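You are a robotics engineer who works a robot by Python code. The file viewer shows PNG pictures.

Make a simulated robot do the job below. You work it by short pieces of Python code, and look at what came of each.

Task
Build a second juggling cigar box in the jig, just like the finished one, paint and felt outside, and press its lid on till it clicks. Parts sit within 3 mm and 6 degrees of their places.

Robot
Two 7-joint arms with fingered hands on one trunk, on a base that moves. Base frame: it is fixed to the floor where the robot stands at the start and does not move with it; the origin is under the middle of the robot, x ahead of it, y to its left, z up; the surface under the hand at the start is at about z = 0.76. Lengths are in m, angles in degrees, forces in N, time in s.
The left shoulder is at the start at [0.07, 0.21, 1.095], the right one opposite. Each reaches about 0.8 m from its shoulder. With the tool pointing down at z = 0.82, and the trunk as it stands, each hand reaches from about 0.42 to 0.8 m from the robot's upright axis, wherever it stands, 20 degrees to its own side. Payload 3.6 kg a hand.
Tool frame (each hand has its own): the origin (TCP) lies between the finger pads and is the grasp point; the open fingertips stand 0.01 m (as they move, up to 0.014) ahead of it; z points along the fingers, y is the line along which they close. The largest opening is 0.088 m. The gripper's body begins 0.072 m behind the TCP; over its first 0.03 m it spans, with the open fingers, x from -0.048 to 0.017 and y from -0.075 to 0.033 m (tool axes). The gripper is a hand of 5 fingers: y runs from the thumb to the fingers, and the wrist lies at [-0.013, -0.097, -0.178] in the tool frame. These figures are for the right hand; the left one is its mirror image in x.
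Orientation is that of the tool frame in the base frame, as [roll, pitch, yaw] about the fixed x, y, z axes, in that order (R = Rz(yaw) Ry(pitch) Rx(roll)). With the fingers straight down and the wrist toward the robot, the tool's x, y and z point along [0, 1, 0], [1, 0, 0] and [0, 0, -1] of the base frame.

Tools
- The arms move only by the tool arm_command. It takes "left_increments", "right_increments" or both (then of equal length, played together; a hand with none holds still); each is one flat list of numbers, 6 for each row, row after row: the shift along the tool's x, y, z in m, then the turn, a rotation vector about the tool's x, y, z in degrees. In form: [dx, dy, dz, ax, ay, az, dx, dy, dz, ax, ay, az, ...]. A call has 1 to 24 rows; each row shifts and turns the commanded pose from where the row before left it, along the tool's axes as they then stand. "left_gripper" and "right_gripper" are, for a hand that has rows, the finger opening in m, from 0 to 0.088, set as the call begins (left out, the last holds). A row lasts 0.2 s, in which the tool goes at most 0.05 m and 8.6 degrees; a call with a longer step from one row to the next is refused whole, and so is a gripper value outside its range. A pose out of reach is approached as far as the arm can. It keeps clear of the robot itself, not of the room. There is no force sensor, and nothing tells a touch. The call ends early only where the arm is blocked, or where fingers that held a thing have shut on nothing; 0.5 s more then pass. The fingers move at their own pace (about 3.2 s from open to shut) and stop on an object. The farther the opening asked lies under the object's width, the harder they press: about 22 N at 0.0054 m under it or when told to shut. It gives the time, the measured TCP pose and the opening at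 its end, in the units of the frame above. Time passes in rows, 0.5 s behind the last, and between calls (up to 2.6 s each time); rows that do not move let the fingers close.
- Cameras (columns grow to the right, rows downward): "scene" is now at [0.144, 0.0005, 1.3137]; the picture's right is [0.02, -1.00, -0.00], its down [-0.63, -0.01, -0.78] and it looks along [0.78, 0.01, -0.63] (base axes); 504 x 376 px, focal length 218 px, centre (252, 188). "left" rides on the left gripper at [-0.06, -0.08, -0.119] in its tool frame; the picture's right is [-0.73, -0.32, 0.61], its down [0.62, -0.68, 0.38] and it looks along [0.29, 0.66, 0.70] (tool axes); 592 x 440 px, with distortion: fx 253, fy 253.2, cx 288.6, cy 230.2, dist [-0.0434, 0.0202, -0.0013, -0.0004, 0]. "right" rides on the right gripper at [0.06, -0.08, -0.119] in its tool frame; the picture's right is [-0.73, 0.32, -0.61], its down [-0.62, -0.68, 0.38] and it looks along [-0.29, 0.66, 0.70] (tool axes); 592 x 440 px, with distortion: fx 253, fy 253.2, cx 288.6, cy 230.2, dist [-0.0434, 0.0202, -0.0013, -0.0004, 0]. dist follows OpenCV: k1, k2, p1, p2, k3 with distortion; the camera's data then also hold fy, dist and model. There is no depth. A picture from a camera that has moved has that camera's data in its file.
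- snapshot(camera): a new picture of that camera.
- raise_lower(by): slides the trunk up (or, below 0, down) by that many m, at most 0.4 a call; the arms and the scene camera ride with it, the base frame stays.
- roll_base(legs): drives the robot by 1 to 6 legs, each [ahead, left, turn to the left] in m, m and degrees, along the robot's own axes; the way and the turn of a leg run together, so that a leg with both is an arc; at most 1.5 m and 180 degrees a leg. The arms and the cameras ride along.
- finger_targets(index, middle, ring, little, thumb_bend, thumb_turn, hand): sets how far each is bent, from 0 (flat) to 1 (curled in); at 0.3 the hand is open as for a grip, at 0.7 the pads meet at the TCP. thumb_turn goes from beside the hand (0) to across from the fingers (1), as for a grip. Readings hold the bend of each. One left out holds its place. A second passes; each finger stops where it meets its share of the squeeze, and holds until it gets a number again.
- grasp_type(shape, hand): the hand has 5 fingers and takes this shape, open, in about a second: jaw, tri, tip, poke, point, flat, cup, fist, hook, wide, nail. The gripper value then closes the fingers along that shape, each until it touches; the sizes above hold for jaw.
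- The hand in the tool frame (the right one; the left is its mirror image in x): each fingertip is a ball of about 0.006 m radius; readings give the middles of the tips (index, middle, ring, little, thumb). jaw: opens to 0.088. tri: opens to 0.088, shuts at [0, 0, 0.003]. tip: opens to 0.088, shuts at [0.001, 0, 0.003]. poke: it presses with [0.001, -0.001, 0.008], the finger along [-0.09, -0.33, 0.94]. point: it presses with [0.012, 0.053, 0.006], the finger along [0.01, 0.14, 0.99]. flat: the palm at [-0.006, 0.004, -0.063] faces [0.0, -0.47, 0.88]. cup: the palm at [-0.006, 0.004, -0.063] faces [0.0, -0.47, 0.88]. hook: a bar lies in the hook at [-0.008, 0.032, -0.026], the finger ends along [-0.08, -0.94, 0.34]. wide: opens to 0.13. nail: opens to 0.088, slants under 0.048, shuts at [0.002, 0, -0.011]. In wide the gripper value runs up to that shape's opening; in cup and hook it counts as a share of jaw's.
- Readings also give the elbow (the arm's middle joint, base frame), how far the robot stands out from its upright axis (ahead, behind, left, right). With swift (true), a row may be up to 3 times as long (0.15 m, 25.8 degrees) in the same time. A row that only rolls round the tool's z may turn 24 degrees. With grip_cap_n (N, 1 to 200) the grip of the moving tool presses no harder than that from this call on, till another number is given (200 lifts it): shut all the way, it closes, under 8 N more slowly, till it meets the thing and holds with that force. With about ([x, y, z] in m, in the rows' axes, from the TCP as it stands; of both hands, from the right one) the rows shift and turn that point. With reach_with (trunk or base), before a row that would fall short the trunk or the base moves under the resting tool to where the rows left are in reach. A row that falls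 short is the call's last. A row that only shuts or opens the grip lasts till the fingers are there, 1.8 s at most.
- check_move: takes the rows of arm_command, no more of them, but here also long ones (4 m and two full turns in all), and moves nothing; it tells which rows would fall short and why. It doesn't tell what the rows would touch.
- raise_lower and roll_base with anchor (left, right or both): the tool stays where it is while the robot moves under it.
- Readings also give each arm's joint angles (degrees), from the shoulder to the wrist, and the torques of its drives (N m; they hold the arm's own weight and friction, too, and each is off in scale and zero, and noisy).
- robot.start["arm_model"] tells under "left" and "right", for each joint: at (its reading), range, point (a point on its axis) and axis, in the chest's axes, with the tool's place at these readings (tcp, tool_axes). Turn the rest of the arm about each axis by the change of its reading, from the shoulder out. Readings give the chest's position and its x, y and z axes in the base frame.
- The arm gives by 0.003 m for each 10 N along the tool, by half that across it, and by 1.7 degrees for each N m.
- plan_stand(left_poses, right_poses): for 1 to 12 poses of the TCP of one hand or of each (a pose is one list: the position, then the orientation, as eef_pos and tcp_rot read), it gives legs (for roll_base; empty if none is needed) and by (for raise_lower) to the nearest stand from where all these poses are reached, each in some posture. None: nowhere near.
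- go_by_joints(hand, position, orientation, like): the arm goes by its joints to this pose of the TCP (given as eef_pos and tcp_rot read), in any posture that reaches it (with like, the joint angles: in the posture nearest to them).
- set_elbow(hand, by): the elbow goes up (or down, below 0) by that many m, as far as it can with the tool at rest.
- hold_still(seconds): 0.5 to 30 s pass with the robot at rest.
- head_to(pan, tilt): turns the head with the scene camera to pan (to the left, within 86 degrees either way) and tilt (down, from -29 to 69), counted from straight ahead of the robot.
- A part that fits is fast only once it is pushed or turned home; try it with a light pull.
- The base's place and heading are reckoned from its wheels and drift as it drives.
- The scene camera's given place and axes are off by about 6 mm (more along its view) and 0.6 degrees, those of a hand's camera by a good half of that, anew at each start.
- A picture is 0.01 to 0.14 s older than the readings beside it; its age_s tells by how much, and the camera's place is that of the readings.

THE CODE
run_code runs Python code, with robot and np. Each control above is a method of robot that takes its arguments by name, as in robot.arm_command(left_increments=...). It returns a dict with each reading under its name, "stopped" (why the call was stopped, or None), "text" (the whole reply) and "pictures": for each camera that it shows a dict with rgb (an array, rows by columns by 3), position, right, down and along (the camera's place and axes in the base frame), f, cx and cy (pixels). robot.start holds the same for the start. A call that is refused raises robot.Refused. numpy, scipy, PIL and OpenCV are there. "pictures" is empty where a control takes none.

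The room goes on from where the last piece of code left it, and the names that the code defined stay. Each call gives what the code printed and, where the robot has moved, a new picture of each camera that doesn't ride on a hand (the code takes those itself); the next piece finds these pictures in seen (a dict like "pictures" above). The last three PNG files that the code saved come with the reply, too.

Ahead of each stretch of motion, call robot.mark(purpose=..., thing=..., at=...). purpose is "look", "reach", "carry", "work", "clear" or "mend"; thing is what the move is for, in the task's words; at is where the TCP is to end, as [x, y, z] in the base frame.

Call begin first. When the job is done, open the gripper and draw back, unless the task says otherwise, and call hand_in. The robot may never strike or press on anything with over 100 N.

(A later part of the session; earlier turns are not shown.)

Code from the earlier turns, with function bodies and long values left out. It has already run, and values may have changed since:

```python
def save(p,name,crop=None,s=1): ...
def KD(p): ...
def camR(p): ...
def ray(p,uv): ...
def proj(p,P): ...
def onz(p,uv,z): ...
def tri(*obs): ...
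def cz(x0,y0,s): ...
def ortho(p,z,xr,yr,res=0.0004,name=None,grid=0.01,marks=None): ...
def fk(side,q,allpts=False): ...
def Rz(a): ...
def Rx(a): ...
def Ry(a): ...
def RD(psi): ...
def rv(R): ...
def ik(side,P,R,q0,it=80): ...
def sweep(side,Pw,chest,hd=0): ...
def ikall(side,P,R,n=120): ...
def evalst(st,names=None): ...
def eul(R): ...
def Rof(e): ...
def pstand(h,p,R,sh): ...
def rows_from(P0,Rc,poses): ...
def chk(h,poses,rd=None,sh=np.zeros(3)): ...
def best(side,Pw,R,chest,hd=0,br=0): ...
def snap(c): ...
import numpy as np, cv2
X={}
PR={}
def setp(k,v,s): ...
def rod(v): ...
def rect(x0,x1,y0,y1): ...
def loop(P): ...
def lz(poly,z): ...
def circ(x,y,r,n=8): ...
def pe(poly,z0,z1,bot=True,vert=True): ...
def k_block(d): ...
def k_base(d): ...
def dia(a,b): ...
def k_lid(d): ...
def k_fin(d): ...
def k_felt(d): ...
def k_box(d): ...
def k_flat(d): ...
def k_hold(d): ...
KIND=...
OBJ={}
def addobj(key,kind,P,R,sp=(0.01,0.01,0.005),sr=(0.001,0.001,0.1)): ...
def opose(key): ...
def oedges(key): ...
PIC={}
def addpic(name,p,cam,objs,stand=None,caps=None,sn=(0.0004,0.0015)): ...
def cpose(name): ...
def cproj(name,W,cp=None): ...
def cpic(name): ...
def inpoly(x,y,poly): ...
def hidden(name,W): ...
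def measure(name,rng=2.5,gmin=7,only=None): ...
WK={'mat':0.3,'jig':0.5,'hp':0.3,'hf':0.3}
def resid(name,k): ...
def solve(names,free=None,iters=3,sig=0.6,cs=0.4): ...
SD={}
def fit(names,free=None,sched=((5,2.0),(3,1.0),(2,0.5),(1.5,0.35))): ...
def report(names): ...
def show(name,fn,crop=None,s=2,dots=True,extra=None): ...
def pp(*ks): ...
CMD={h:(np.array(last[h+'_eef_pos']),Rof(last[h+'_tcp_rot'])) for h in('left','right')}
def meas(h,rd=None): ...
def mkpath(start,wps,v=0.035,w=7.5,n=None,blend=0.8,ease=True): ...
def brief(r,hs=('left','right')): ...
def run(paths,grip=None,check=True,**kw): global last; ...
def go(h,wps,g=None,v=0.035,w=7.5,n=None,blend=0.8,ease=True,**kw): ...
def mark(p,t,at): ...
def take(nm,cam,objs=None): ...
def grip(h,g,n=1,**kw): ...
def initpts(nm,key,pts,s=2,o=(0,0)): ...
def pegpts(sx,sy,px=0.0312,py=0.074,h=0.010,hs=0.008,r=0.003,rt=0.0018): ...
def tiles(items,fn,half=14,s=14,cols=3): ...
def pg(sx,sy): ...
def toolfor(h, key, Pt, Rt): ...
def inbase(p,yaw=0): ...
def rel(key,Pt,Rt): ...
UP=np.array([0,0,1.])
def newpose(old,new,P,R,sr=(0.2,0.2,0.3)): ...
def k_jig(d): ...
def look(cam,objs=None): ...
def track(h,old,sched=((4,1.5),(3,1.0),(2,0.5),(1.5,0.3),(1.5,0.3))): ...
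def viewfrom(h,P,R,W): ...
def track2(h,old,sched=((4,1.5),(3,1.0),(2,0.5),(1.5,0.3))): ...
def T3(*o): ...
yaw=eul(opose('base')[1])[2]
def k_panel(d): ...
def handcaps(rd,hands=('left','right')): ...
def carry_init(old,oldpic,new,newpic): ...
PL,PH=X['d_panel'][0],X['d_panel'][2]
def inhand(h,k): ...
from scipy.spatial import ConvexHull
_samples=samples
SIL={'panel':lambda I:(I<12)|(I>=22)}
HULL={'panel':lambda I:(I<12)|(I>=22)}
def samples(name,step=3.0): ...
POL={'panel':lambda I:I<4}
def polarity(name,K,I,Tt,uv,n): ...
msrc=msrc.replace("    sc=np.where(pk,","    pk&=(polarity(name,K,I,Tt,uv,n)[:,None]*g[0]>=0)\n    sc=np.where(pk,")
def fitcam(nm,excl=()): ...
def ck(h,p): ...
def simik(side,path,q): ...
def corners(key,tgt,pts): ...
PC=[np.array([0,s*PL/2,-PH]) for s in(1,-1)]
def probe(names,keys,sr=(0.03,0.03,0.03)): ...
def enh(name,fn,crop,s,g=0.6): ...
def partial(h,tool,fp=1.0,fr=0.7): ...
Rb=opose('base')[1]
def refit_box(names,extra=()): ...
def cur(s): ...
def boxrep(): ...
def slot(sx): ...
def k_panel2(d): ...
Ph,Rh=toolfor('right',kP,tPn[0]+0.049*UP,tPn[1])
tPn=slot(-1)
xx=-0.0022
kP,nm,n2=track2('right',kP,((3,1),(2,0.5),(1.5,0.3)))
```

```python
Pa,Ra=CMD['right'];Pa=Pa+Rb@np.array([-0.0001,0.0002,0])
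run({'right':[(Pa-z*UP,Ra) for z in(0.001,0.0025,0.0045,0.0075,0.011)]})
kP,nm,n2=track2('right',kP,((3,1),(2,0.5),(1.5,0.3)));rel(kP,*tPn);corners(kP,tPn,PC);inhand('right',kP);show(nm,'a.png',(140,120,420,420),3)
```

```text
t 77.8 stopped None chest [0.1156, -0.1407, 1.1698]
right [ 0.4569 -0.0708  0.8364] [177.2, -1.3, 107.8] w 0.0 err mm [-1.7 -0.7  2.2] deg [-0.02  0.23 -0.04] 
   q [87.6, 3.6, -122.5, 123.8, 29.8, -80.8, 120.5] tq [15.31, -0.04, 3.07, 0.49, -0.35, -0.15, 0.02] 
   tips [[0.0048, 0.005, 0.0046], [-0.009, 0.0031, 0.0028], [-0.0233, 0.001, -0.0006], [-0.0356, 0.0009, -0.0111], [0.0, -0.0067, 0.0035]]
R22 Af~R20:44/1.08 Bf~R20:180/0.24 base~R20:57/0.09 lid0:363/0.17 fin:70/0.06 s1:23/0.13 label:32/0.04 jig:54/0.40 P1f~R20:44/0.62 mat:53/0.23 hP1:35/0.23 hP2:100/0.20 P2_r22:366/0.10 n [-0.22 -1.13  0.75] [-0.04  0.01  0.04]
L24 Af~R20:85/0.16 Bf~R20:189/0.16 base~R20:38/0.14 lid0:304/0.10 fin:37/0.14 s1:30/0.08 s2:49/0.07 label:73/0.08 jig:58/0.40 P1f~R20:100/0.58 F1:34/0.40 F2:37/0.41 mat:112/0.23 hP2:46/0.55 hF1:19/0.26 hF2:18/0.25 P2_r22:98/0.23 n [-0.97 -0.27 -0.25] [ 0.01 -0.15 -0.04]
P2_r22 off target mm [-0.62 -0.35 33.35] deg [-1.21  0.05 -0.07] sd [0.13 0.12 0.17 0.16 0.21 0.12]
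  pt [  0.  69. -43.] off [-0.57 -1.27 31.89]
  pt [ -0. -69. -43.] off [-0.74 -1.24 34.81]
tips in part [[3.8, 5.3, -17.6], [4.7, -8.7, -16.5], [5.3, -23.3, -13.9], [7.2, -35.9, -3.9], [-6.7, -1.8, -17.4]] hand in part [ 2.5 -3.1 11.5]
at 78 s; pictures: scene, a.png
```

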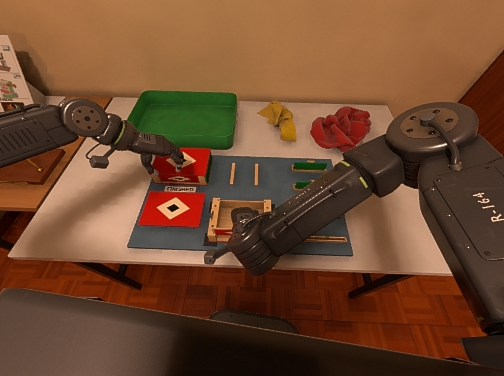

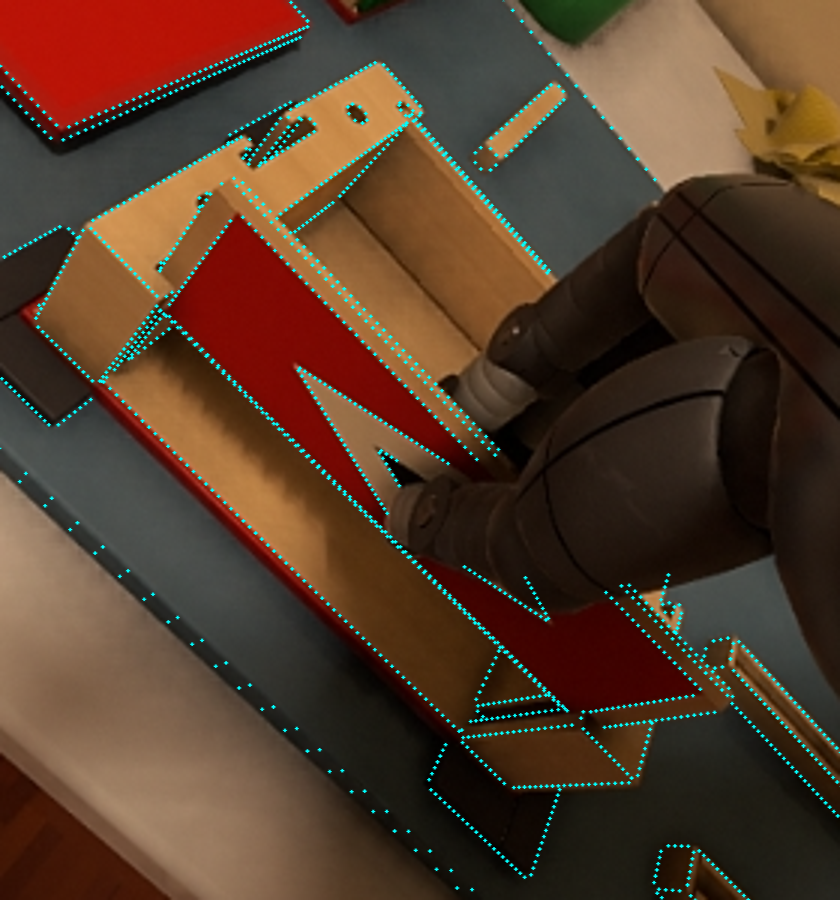

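```python
refit_box([nm,n2],[kP]);boxrep();tPn=slot(-1);rel(kP,*tPn)
Pa,Ra=partial('right',toolfor('right',kP,tPn[0]+0.032*UP+Rb@np.array([0.0003,0,0]),tPn[1]),1.0,0.85)
run({'right':[(Pa-z*UP,Ra) for z in(0,0.002,0.006,0.011,0.016)]})
kP,nm,n2=track2('right',kP,((3,1),(2,0.5),(1.5,0.3)));rel(kP,*tPn);corners(kP,tPn,PC);inhand('right',kP);show(nm,'a.png',(140,120,420,420),3)
```

```text
R22 lid0:362/0.16 fin:70/0.05 s1:23/0.05 label:32/0.05 Af~R22:59/0.06 Bf~R22:179/0.06 base~R22:57/0.03 jig:54/0.45 P1f~R22:45/0.23 mat:53/0.25 hP1:35/0.05 hP2:93/0.06 P2_r22:364/0.10 n [-0.25 -1.01  0.66] [-0.04  0.02  0.06]
L24 lid0:304/0.08 fin:36/0.05 s1:30/0.12 s2:49/0.08 label:73/0.07 Af~R22:67/0.08 Bf~R22:190/0.07 base~R22:38/0.12 jig:50/0.39 P1f~R22:99/0.20 F1:31/0.20 F2:31/0.20 mat:112/0.13 hP2:39/0.29 hF1:17/0.08 hF2:18/0.09 P2_r22:90/0.19 n [-1.05 -0.36 -0.28] [ 0.02 -0.12  0.01]
base~R22 [507.56 -63.82 774.05] [0.  0.  6.2] sd [0.14 0.29 0.1  0.03 0.03 0.12]
   Af~R22 [  0.   -74.43  42.45] [-0.02  0.02  0.2 ] sd [0.31 0.44 0.38 0.25 0.2  0.29]
   Bf~R22 [-0.27 73.19 42.69] [  -0.02    0.02 -179.79] sd [0.1  0.09 0.12 0.18 0.1  0.08]
   P1f~R22 [50.41 -0.99 42.27] [ -0.    -0.   179.98] sd [0.43 1.   0.59 0.28 0.28 0.39]
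groove span 139.6176032782838
P2_r22 off target mm [-0.27  0.2  33.6 ] deg [-1.19  0.07 -0.08] sd [0.15 0.15 0.18 0.16 0.2  0.12]
t 79.4 stopped None chest [0.1154, -0.1406, 1.1702]
right [ 0.4603 -0.0703  0.8173] [176.7, -2.3, 108.0] w 0.0 err mm [ 1.1 -0.4  0.7] deg [0.07 0.   0.08] 
   q [85.5, 3.4, -124.8, 121.9, 26.0, -79.5, 122.1] tq [15.71, 0.37, 3.28, 0.84, -0.41, -0.21, 0.01] 
   tips [[0.0048, 0.005, 0.0046], [-0.009, 0.0031, 0.0028], [-0.0233, 0.001, -0.0006], [-0.0356, 0.0009, -0.0111], [0.0, -0.0067, 0.0035]]
R23 Af~R22:89/0.39 Bf~R22:193/0.16 base~R22:61/0.26 lid0:323/0.16 fin:64/0.04 s1:24/0.03 label:33/0.04 jig:55/0.54 P1f~R22:44/0.24 mat:48/0.25 hP1:35/0.21 hP2:82/0.05 P2_r23:349/0.15 n [ 0.1  -1.52  0.33] [-0.08  0.    0.02]
L25 Af~R22:68/0.10 Bf~R22:189/0.08 base~R22:38/0.14 lid0:304/0.07 fin:36/0.07 s1:29/0.21 s2:49/0.13 label:73/0.07 jig:59/0.44 P1f~R22:100/0.19 F1:42/0.34 F2:38/0.36 mat:107/0.11 hP1:16/0.12 hP2:45/0.37 hF1:18/0.15 hF2:18/0.09 P2_r23:104/0.24 n [-1.08 -0.39 -0.38] [ 0.05 -0.1   0.06]
P2_r23 off target mm [ 0.63 -0.01 15.67] deg [-0.21  0.53 -0.08] sd [0.14 0.14 0.16 0.19 0.23 0.15]
  pt [  0.  69. -43.] off [ 0.33 -0.17 15.41]
  pt [ -0. -69. -43.] off [ 0.14 -0.17 15.93]
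tips in part [[6.7, 5.5, -18.8], [7.5, -8.5, -17.7], [8.2, -23.1, -15.0], [10.0, -35.7, -5.1], [-3.8, -1.6, -18.6]] hand in part [ 2.4 -3.9 11.6]
at 79 s; pictures: scene, a.png
```

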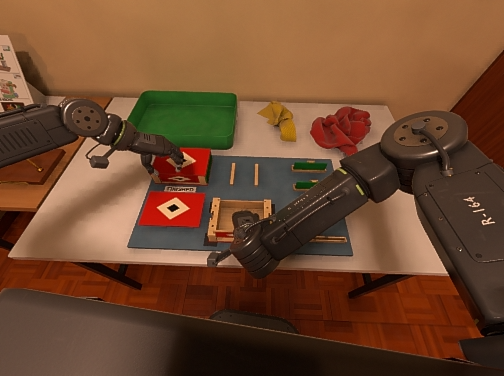

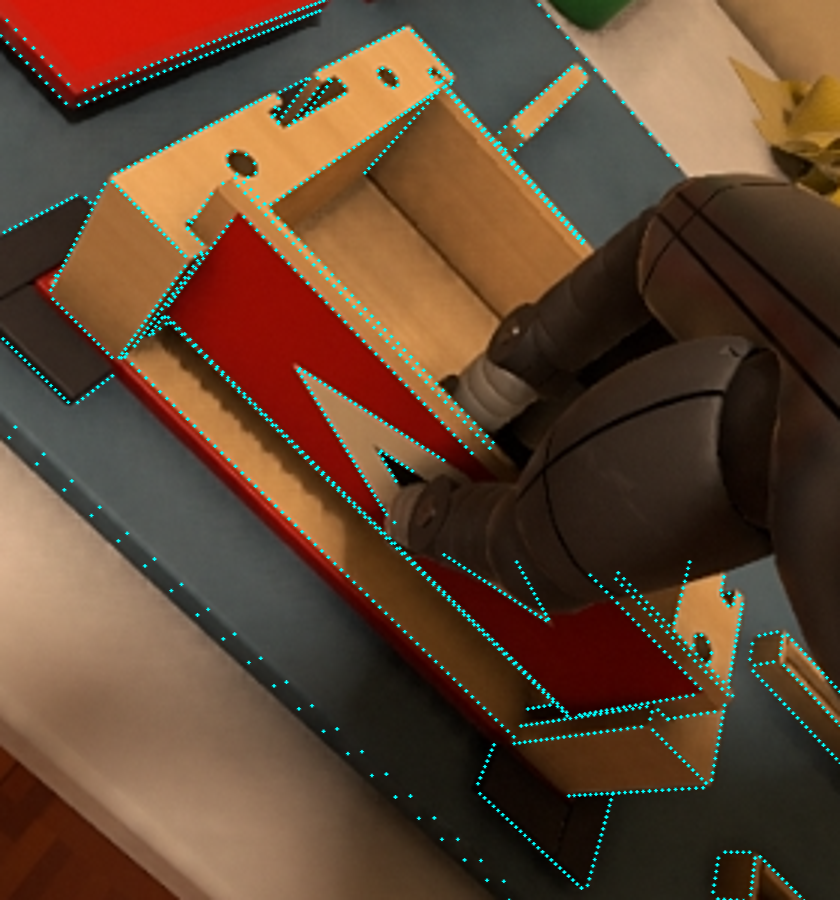

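```python
Pa,Ra=CMD['right'];mark('work','near side panel',Pa-0.0157*UP)
go('right',[(Pa-0.018*UP,Ra)],v=0.005)
kP,nm,n2=track2('right',kP,((3,1),(2,0.5),(1.5,0.3)));rel(kP,*tPn);corners(kP,tPn,PC);show(nm,'a.png',(140,100,420,420),3,False)
enh('L1','b.png',(510,140,580,200),14,0.8);enh('R1','c.png',(70,130,170,215),11,0.8)
```

```text
t 80.7 stopped None chest [0.1152, -0.1407, 1.1702]
right [ 0.458  -0.0704  0.8006] [176.7, -2.3, 108.1] w 0.0 err mm [-1.2 -0.5  2. ] deg [0.07 0.   0.18] 
   q [83.2, 3.1, -126.3, 119.8, 23.6, -78.8, 122.2] tq [14.25, -0.55, 2.44, 0.57, -0.15, -0.18, 0.04] 
   tips [[0.0043, 0.0053, 0.0028], [-0.009, 0.0031, 0.0028], [-0.0233, 0.001, -0.0006], [-0.0356, 0.0009, -0.0111], [0.0003, -0.0063, 0.0023]]
R24 Af~R22:86/0.11 Bf~R22:201/0.19 base~R22:59/0.73 lid0:269/0.13 fin:46/0.05 s1:19/0.20 label:33/0.04 jig:34/0.11 P1f~R22:46/0.23 mat:47/0.29 hP1:36/0.67 hP2:18/0.40 P2_r24:273/0.16 n [ 0.19 -0.91  0.35] [-0.11  0.06  0.05]
L26 Af~R22:65/0.10 Bf~R22:193/0.10 base~R22:38/0.12 lid0:304/0.07 fin:36/0.07 s1:30/0.26 s2:50/0.18 label:73/0.06 jig:61/0.48 P1f~R22:101/0.20 F1:42/0.36 F2:38/0.42 mat:115/0.14 hP1:35/0.30 hP2:45/0.33 hF1:20/0.23 hF2:18/0.13 P2_r24:97/0.26 n [-1.1  -0.23 -0.34] [ 0.07 -0.1   0.07]
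P2_r24 off target mm [ 0.57 -0.12 -0.27] deg [-0.06  0.25 -0.21] sd [0.22 0.24 0.22 0.34 0.22 0.32]
  pt [  0.  69. -43.] off [ 0.64 -0.17 -0.34]
  pt [ -0. -69. -43.] off [ 0.13 -0.17 -0.2 ]
at 81 s; pictures: scene, a.png, b.png, c.png
```

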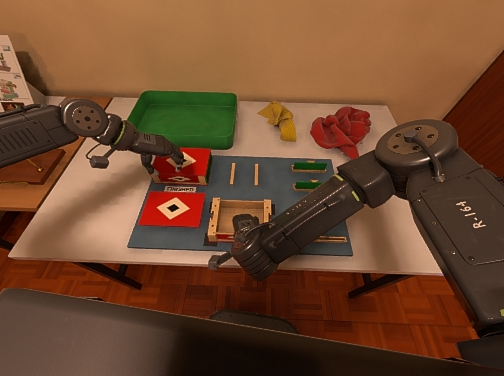

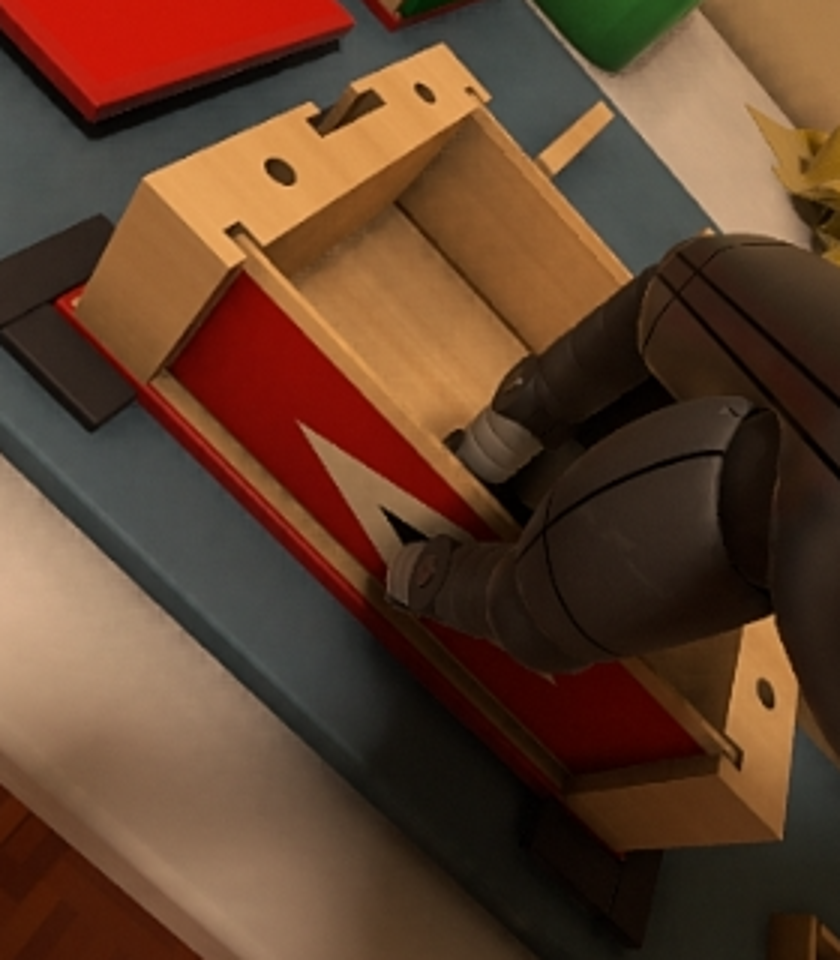

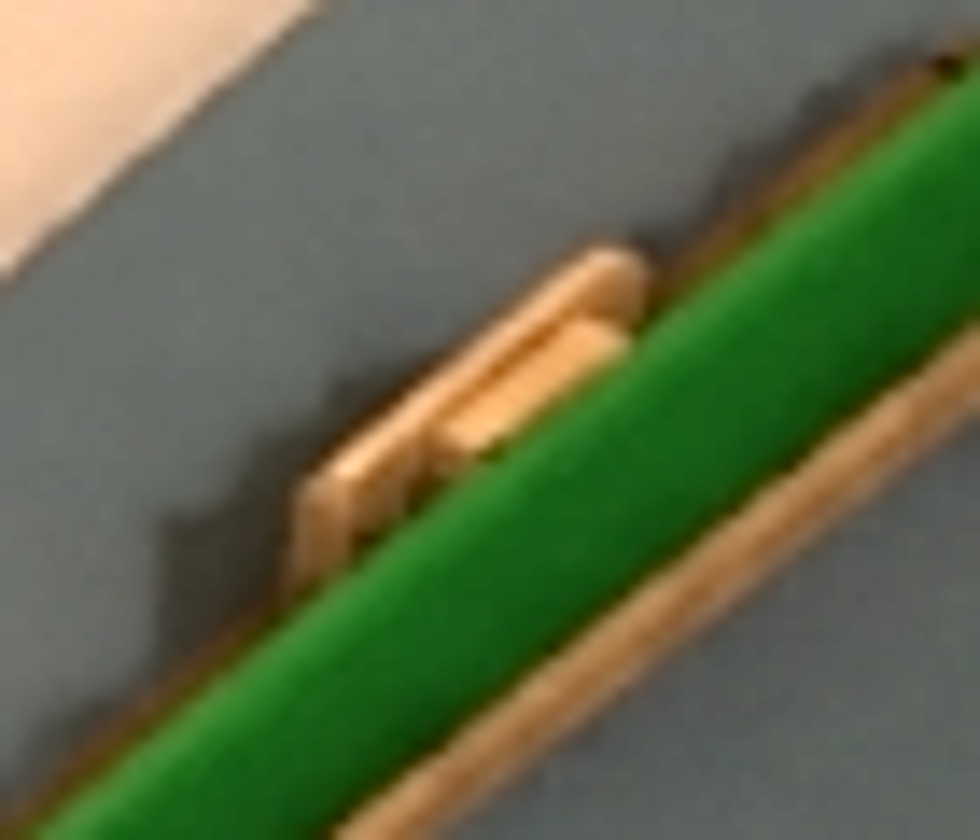

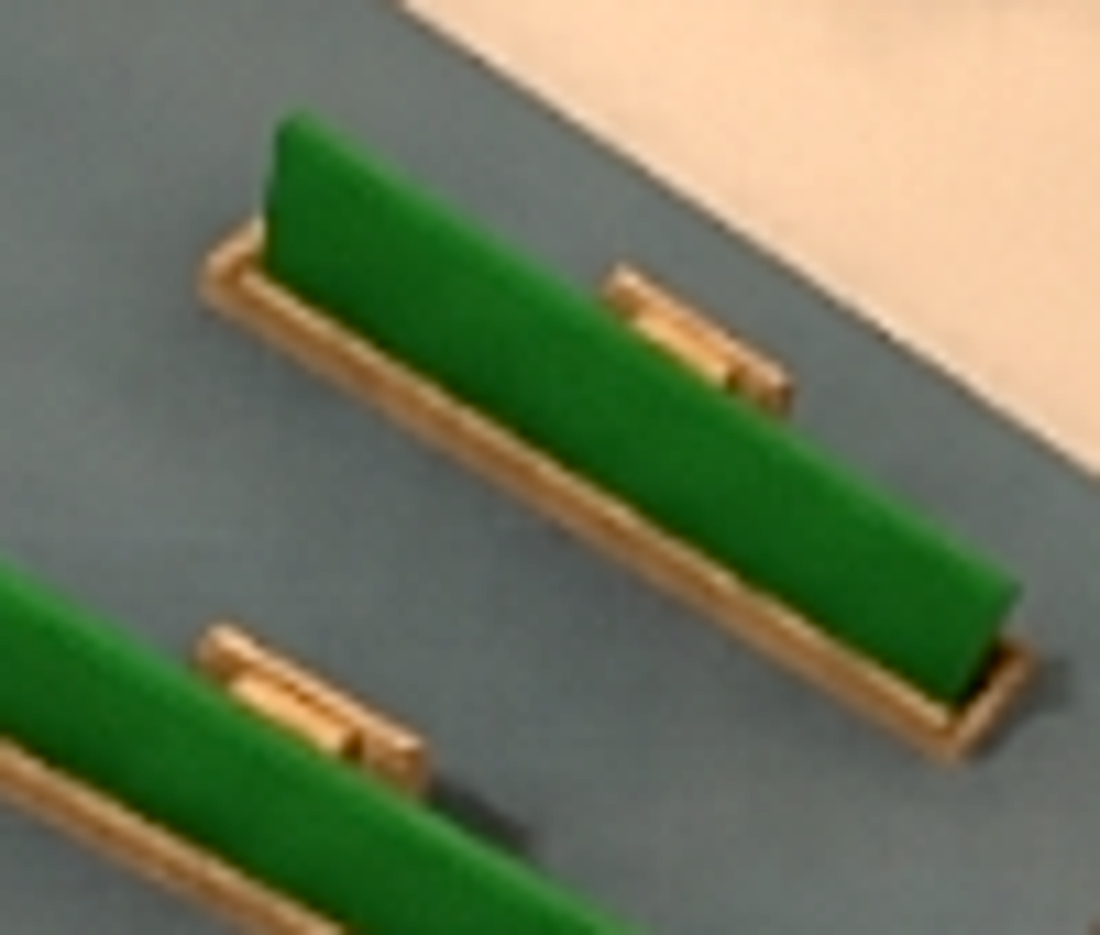

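```python
def tap(x0,x1,w,H,c,ch):
    P=rect(x0,x1,-w/2,w/2);Q=rect(x0+c,x1-c,-w/2+c,w/2-c)
    return lz(Q,0)+lz(Q,-H)+[((a,b,-ch),(a,b,-H+ch)) for a,b in P]+lz(P,-ch)+lz(P,-H+ch),[(P,-H+ch,-ch),(Q,-H,0)]
def k_felt(d):
    L,t,H,nw,nd,hw,hd,c,ch,c2,ch2=d
    a=tap(-t,0,L,H,c,ch);b=tap(nd,hd,hw,H,c2,ch2);n=tap(-0.001,nd+0.001,nw,H,c2,ch2)
    return a[0]+b[0],a[1]+b[1]+n[1]
KIND['felt']=(k_felt,'d_felt');setp('d_felt',[0.107,0.0036,0.0427,0.015,0.0035,0.027,0.0075,0.001,0.002,0.0012,0.003],[0.001,0.0005,0.0003,0.0005,0.0005,0.0007,0.0005,0.0005,0.001,0.0002,0.0003])
PIECES={'panel':[(list(range(12))+list(range(22,30)),list(range(4,12))+list(range(22,30)))],'felt':[(list(range(20)),list(range(20))),(list(range(20,40)),list(range(24,40)))]}
POL['felt']=lambda I:(I>=20)&(I<24)
def samples(name,step=3.0):
    K,I,Tt,uv,tg=_samples(name,step);c=PIC[name];C,Rc=cpose(name);keep=np.ones(len(K),bool)
    for j,k in enumerate(c['objs']):
        kind=OBJ[k][0]
        if kind in PIECES and (K==j).any():
            P,R=opose(k);E=oedges(k)[0]@R.T+P
            d=P-C;d/=np.linalg.norm(d);e1=np.cross(d,[0.3,0.5,0.1]);e1/=np.linalg.norm(e1);B=np.array([e1,np.cross(d,e1),d]).T
            for hull,sil in PIECES[kind]:
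                V=(E[hull].reshape(-1,3)-C)@B;eq=ConvexHull(V[:,:2]/V[:,2:]).equations
                q=np.where((K==j)&np.isin(I,sil))[0];W=(E[I[q],0]+Tt[q,None]*(E[I[q],1]-E[I[q],0])-C)@B
                dist=((W[:,:2]/W[:,2:])@eq[:,:2].T+eq[:,2]).max(1);keep[q[dist<-1e-6]]=False
    return K[keep],I[keep],Tt[keep],uv[keep],tg[keep]
WK['felt']=1.0
Pa,Ra=CMD['right'];mark('clear','near side panel',Pa+0.05*UP)
run({'right':[(Pa+0.001*UP,Ra),(Pa+0.002*UP,Ra),(Pa+0.002*UP,Ra)]},{'right':0.036})
newpose(kP,'P2f',*opose(kP),sr=(0.01,0.01,0.02))
P,R=opose('F2');R=Rz(yaw);gF=P+R@np.array([0.0025,0.001,-0.011]);RF=RD(yaw+5)
mark('reach','right felt pad',gF)
Pa,Ra=CMD['right']
go('right',[(Pa+0.055*UP,Ra),(gF+0.06*UP,RF),(gF+0.04*UP,RF)],v=[0.02,0.045,0.02])
nm,_=look('right');n2,_=look('left');refit_box([nm,n2]);boxrep();show(nm,'a.png');enh(nm,'b.png',(170,200,350,380),6,0.8)
```

```text
t 81.8 stopped None chest [0.1154, -0.1407, 1.1701]
right [ 0.458  -0.0707  0.8011] [176.7, -2.3, 108.0] w 0.0242 err mm [-1.2 -0.8  0.5] deg [0.07 0.   0.08] 
   q [83.2, 3.1, -126.2, 119.9, 23.7, -78.9, 122.2] tq [16.08, -0.34, 3.23, 1.08, -0.35, -0.25, 0.04] 
   tips [[0.0037, 0.0222, 0.0037], [-0.0088, 0.0199, 0.0039], [-0.0247, 0.0202, 0.0001], [-0.0376, 0.0209, -0.0097], [-0.0002, -0.0224, 0.0025]]
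t 85.1 stopped None chest [0.117, -0.1418, 1.1703]
right [ 0.7454 -0.2596  0.8409] [-179.9, 0.0, 101.3] w 0.0332 err mm [-0.5 -1.1  1.9] deg [-0.02  0.1  -0.02] 
   q [93.2, 26.6, -124.4, 80.6, 57.9, -35.2, 69.0] tq [21.66, -0.47, 3.73, -1.96, -0.21, 0.12, 0.04] 
   tips [[0.005, 0.0234, 0.0041], [-0.0086, 0.0224, 0.0036], [-0.024, 0.0237, 0.0008], [-0.0361, 0.0262, -0.0107], [0.0003, -0.0252, 0.0031]]
R25 s2:16/0.12 F1:100/0.46 F2:57/0.26 mat:57/0.26 hF1:82/0.20 hF2:52/0.31 n [-0.1   0.03 -0.23] [-0.02 -0.02  0.1 ]
L27 Af~R25:104/0.06 Bf~R25:158/0.06 base~R25:38/0.10 lid0:304/0.07 fin:36/0.05 s1:31/0.15 s2:50/0.09 label:73/0.07 jig:59/0.42 P1f~R25:98/0.18 P2f~R25:137/0.21 F1:17/0.17 F2:18/0.10 mat:141/0.19 hP1:49/0.21 hP2:41/0.15 hF1:19/0.10 hF2:18/0.08 n [-0.94 -0.38 -0.24] [ 0.03 -0.13  0.06]
base~R25 [507.56 -63.83 774.05] [0.   0.   6.46] sd [0.99 0.2  0.1  0.03 0.03 0.22]
   Af~R25 [  0.03 -74.3   42.35] [-0.02  0.   -0.02] sd [0.26 0.72 0.52 0.26 0.24 0.38]
   Bf~R25 [ 0.5  73.22 42.58] [  -0.03    0.04 -179.88] sd [0.13 0.32 0.43 0.26 0.23 0.21]
   P1f~R25 [50.42 -1.2  42.28] [  0.     0.   179.73] sd [0.44 1.   0.97 0.28 0.28 0.38]
   P2f~R25 [-49.94  -0.69  42.  ] [ 0.01 -0.02 -0.21] sd [0.26 0.97 0.96 0.28 0.24 0.21]
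at 85 s; pictures: scene, a.png, b.png
```

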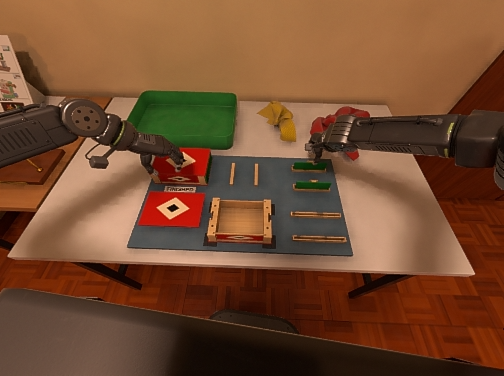

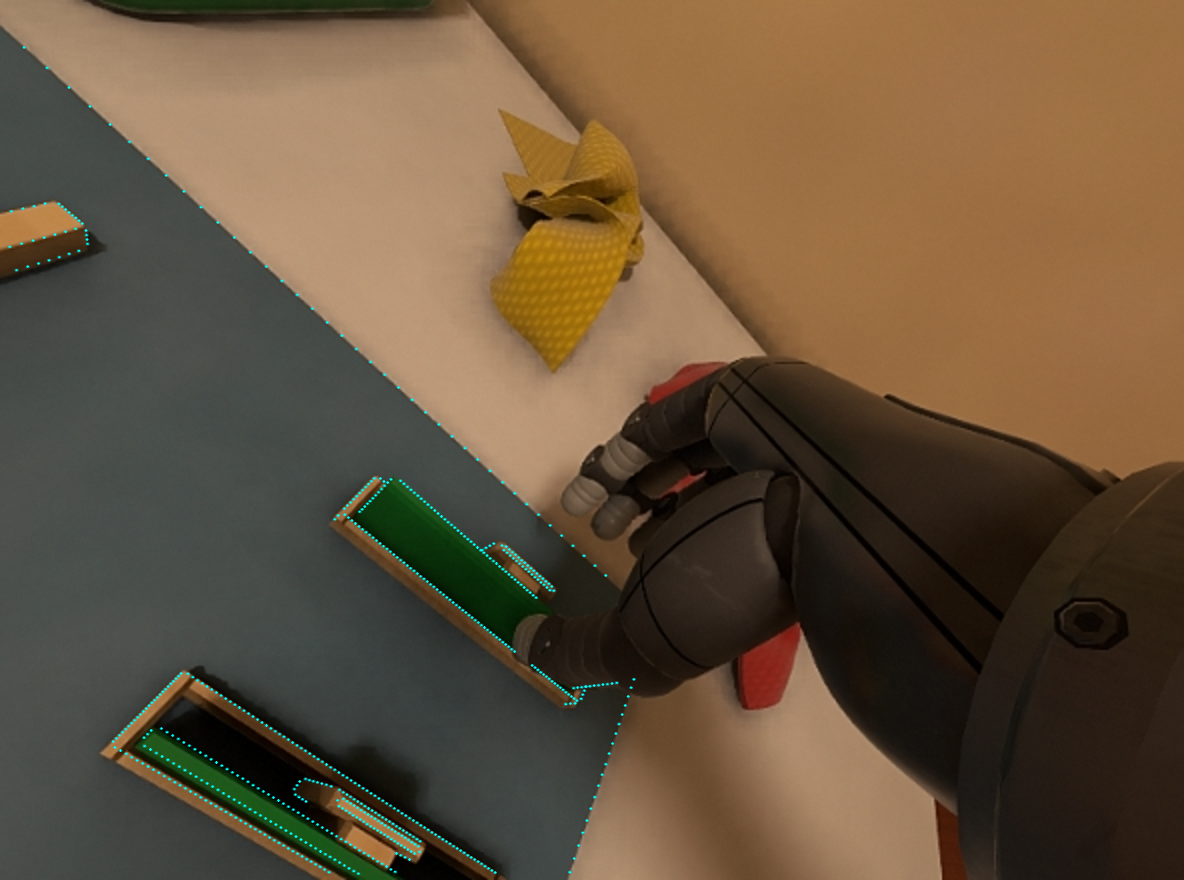

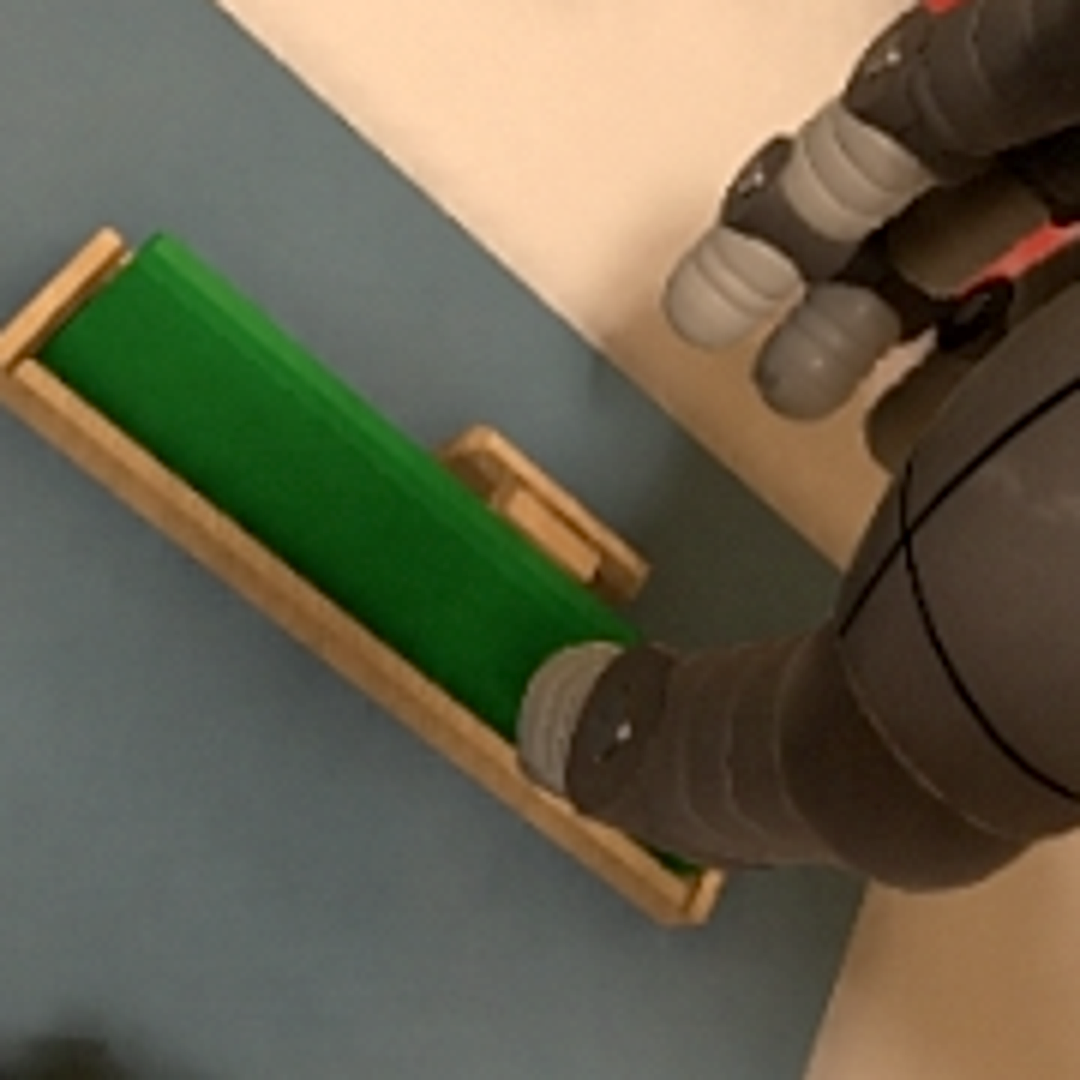

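```python
def polarityG(name,K,I,Tt,uv,n):
    pol=np.zeros(len(K))
    for j,k in enumerate(PIC[name]['objs']):
        if OBJ[k][0]=='felt':
            q=np.where((K==j)&(I<20))[0]
            if len(q):
                P,R=opose(k);pol[q]=np.sign(((cproj(name,P+R@np.array([-0.002,0,-0.021]))-uv[q])*n[q]).sum(1))
                E=oedges(k)[0][I[q]];W=E[:,0]+Tt[q,None]*(E[:,1]-E[:,0]);W=W+0.01*(np.array([-0.002,0,-0.021])-W)
                pol[q]=np.sign(((cproj(name,W@R.T+P)-uv[q])*n[q]).sum(1))
    return pol
msrc2=msrc.replace("    sc=np.where(pk,","    pG=polarityG(name,K,I,Tt,uv,n)[:,None];pk&=(pG==0)|(pG*(0.71*g[1]+0.34*g[2])<-1.2)\n    sc=np.where(pk,").replace("gmin=7","gmin=5")
exec(msrc2)
for k in('F1','F2'):
    P,R=opose(k);addobj(k,'felt',(P[0]+0.0003,P[1],0.8104),Rz(yaw),sp=(0.003,0.003,0.0005),sr=(0.002,0.005,0.003))
setp('d_hf',[0.0195,0.118,0.012,0.003],0.001)
sub=['L0','R0','L1','R1','L2','L3','R12','R17','R18','R19',nm]
fit(sub,lambda k:k in('F1','F2','hF1','hF2','d_felt','d_hf','n_'+nm),((2,0.7),(1.5,0.5),(1.5,0.3),(1.2,0.3)))
for n in sub: print(n,[(k,len(o['I']),round(np.median(np.abs(resid(n,k))),2)) for k,o in PIC[n]['obs'].items() if k in('F1','F2','hF1','hF2')])
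pp('F1','F2','hF1','hF2');print(X['d_felt']*1e3,SD['d_felt']*1e3,X['d_hf']*1e3);report([nm])
show(nm,'a.png',(40,220,330,440),4);show('L3','b.png',(180,85,330,205),7);enh(nm,'c.png',(40,325,260,440),6,0.7)
```

```text
L0 [('F2', 14, np.float64(0.1)), ('hF2', 24, np.float64(0.18))]
R0 [('F1', 25, np.float64(0.08)), ('F2', 30, np.float64(0.52)), ('hF1', 28, np.float64(0.15)), ('hF2', 24, np.float64(0.1))]
L1 [('F2', 65, np.float64(0.08)), ('hF1', 19, np.float64(0.19)), ('hF2', 60, np.float64(0.18)), ('F1', 3, np.float64(0.15))]
R1 [('F1', 50, np.float64(0.13)), ('F2', 30, np.float64(0.24)), ('hF1', 40, np.float64(0.1)), ('hF2', 32, np.float64(0.05))]
L2 [('F1', 52, np.float64(0.18)), ('F2', 8, np.float64(0.06)), ('hF1', 40, np.float64(0.15)), ('hF2', 4, np.float64(0.72))]
L3 [('F1', 48, np.float64(0.11)), ('F2', 16, np.float64(0.1)), ('hF1', 40, np.float64(0.2)), ('hF2', 7, np.float64(0.33))]
R12 [('F1', 58, np.float64(0.27)), ('hF1', 41, np.float64(0.12))]
R17 [('F1', 21, np.float64(0.09)), ('F2', 26, np.float64(0.11)), ('hF1', 23, np.float64(0.31)), ('hF2', 21, np.float64(0.37))]
R18 [('F1', 22, np.float64(0.39)), ('F2', 32, np.float64(0.09)), ('hF1', 25, np.float64(0.55)), ('hF2', 20, np.float64(0.72))]
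R19 [('F1', 29, np.float64(0.13)), ('F2', 26, np.float64(0.08)), ('hF1', 3, np.float64(0.08)), ('hF2', 21, np.float64(0.4))]
R25 [('F1', 139, np.float64(0.07)), ('F2', 62, np.float64(0.24)), ('hF1', 115, np.float64(0.06)), ('hF2', 53, np.float64(0.05))]
F1 [ 663.87 -268.33  810.83] [-0.02 -0.05  6.36] sd [0.11 0.15 0.21 0.11 0.21 0.07]
F2 [ 743.56 -259.61  810.46] [-0.    0.05  6.27] sd [0.17 0.17 0.16 0.1  0.27 0.12]
hF1 [ 667.41 -268.52  777.68] [-0.  -0.   6.3] sd [0.15 0.5  0.39 0.06 0.06 0.12]
hF2 [ 746.41 -259.78  778.36] [-0.   -0.    6.32] sd [0.38 0.6  0.63 0.06 0.06 0.15]
[108.0034   4.1365  42.6948  15.       3.5913  26.8773   7.8415   0.7179   2.4746   1.2119   3.0241] [0.2886 0.0717 0.2978 0.5    0.103  0.3455 0.0838 0.1717 0.5977 0.0639 0.2865] [ 19.0679 117.9181  12.       3.    ]
R25 s2:16/0.06 F1:139/0.07 F2:62/0.24 mat:57/0.08 hF1:115/0.06 hF2:53/0.05 n [-0.37 -0.27  0.05] [-0.01 -0.01  0.06]
at 85 s; pictures: a.png, b.png, c.png
```

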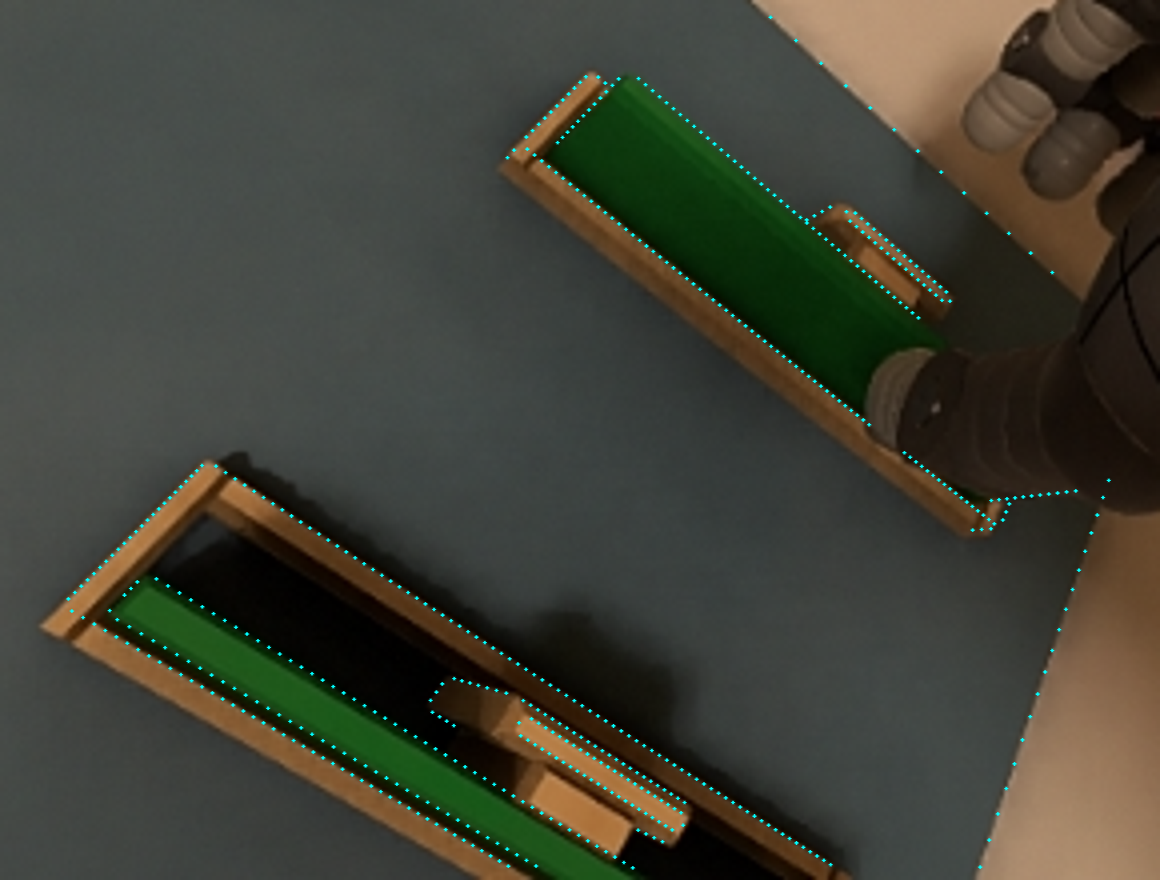

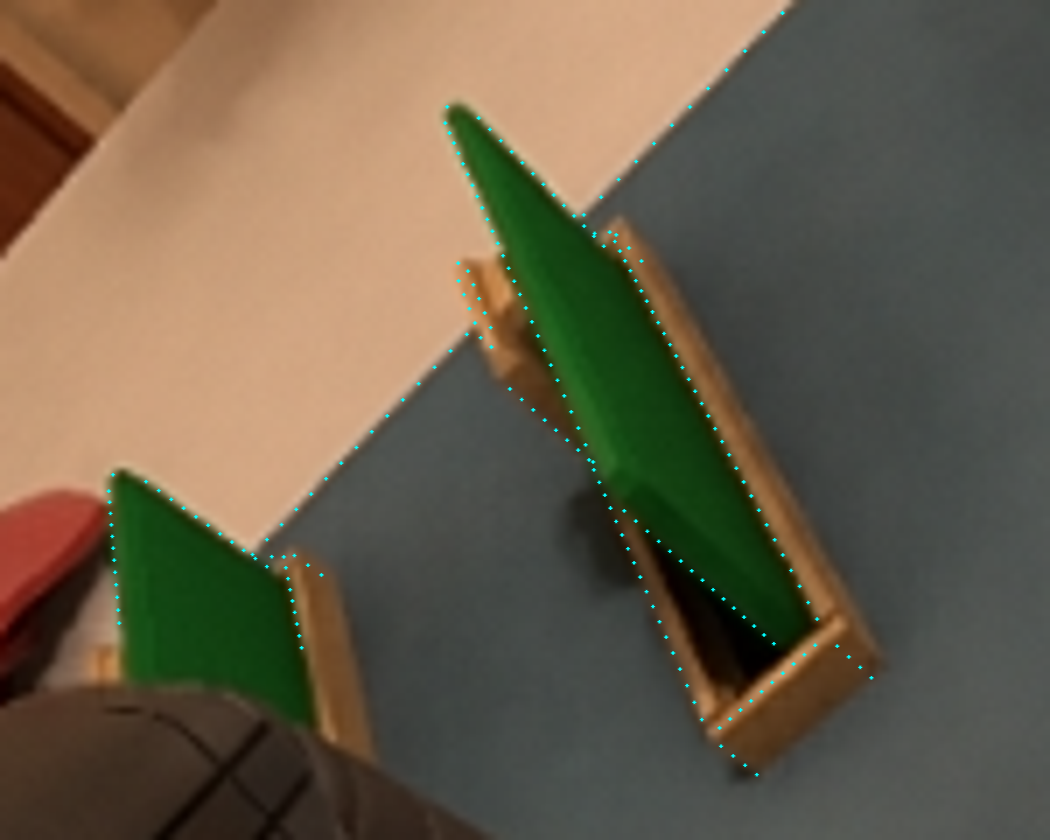

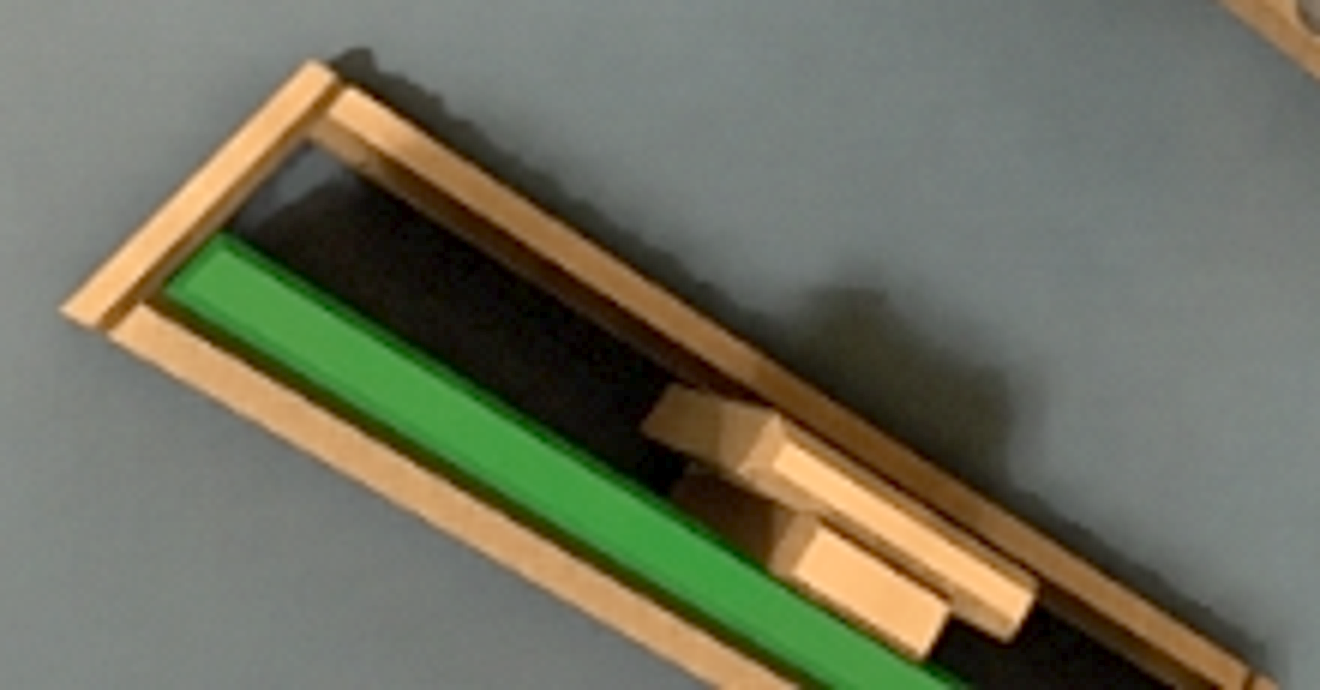

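```python
for k in('F1','F2'):
    P,R=opose(k);addobj('h'+k,'hf',np.r_[(P+R@np.array([0.0018,0,0]))[:2],0.7795],Rz(yaw),sp=(0.0005,)*3,sr=(0.001,)*3)
setp('d_hf',[0.020,0.118,0.012,0.003],0.0005)
fit(sub,lambda k:k in('F1','F2','hF1','hF2','d_felt','d_hf','n_'+nm),((1.2,0.4),(1.2,0.3)));pp('F1','F2');print(X['d_felt']*1e3)
P,R=opose('F2');gF=P+R@np.array([0.0028,0.001,-0.011])
off=0.4*(meas('right')[0]-CMD['right'][0])
mark('reach','right felt pad',gF)
go('right',[(gF-off,RF)],g=0.03,v=0.014)
grip('right',0.0,grip_cap_n=10)
newpose('F2','F2_0',P,R);addobj('F2_0','felt',P,R,sp=(0.002,)*3,sr=(0.02,0.05,0.02))
nm,_=look('right');fitcam(nm,['F2_0']);fit([nm],lambda k:k=='F2_0',((3,1),(2,0.5),(1.5,0.3)));report([nm]);pp('F2_0');inhand('right','F2_0');show(nm,'a.png',(170,180,420,420),4)
```

```text
F1 [ 663.92 -268.36  810.86] [-0.02 -0.01  6.36] sd [0.11 0.16 0.2  0.11 0.21 0.07]
F2 [ 743.59 -259.64  810.48] [0.01 0.06 6.27] sd [0.17 0.17 0.16 0.1  0.27 0.12]
[108.0827   4.1161  42.6958  15.       3.6149  26.909    7.8608   0.7918   2.07     1.21     3.0248]
t 86.4 stopped None chest [0.1171, -0.1418, 1.1703]
right [ 0.7462 -0.2563  0.7999] [-179.9, 0.1, 101.2] w 0.0291 err mm [-0.3  1.6  1.2] deg [-0.12  0.08 -0.12] 
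   q [87.2, 24.4, -123.6, 75.4, 53.5, -33.0, 70.9] tq [21.73, -0.27, 3.57, -1.84, -0.23, 0.15, 0.08] 
   tips [[0.0049, 0.021, 0.0026], [-0.0089, 0.021, 0.0043], [-0.0238, 0.0215, 0.0007], [-0.0358, 0.0229, -0.0107], [0.0007, -0.0213, 0.0035]]
t 88.1 stopped None chest [0.117, -0.1417, 1.1703]
right [ 0.7463 -0.2564  0.8   ] [-179.9, 0.1, 101.2] w 0.0048 err mm [-0.2  1.5  1.3] deg [-0.12  0.08 -0.12] 
   q [87.2, 24.5, -123.6, 75.4, 53.4, -33.0, 71.0] tq [21.86, -0.15, 3.52, -1.58, -0.14, 0.17, 0.01] 
   tips [[0.0061, 0.0087, 0.0042], [-0.0094, 0.0082, 0.0045], [-0.0235, 0.0031, 0.0009], [-0.0364, 0.0038, -0.0103], [-0.0004, -0.0112, 0.0033]]
R26 s2:16/0.06 F1:109/0.20 mat:45/0.08 hF1:57/0.76 hF2:127/0.27 F2_0:73/0.13 n [-0.46  0.08 -0.77] [-0.01 -0.07  0.  ]
F2_0 [ 743.61 -259.47  811.56] [0.2  0.87 7.27] sd [0.44 0.22 0.55 0.58 1.18 0.51]
tips in part [[11.5, 9.3, -15.6], [12.1, -6.2, -15.9], [7.9, -20.6, -12.2], [9.4, -33.3, -0.9], [-7.9, 1.5, -15.0]] hand in part [-0.4 -0.8  3.9]
at 88 s; pictures: scene, a.png
```

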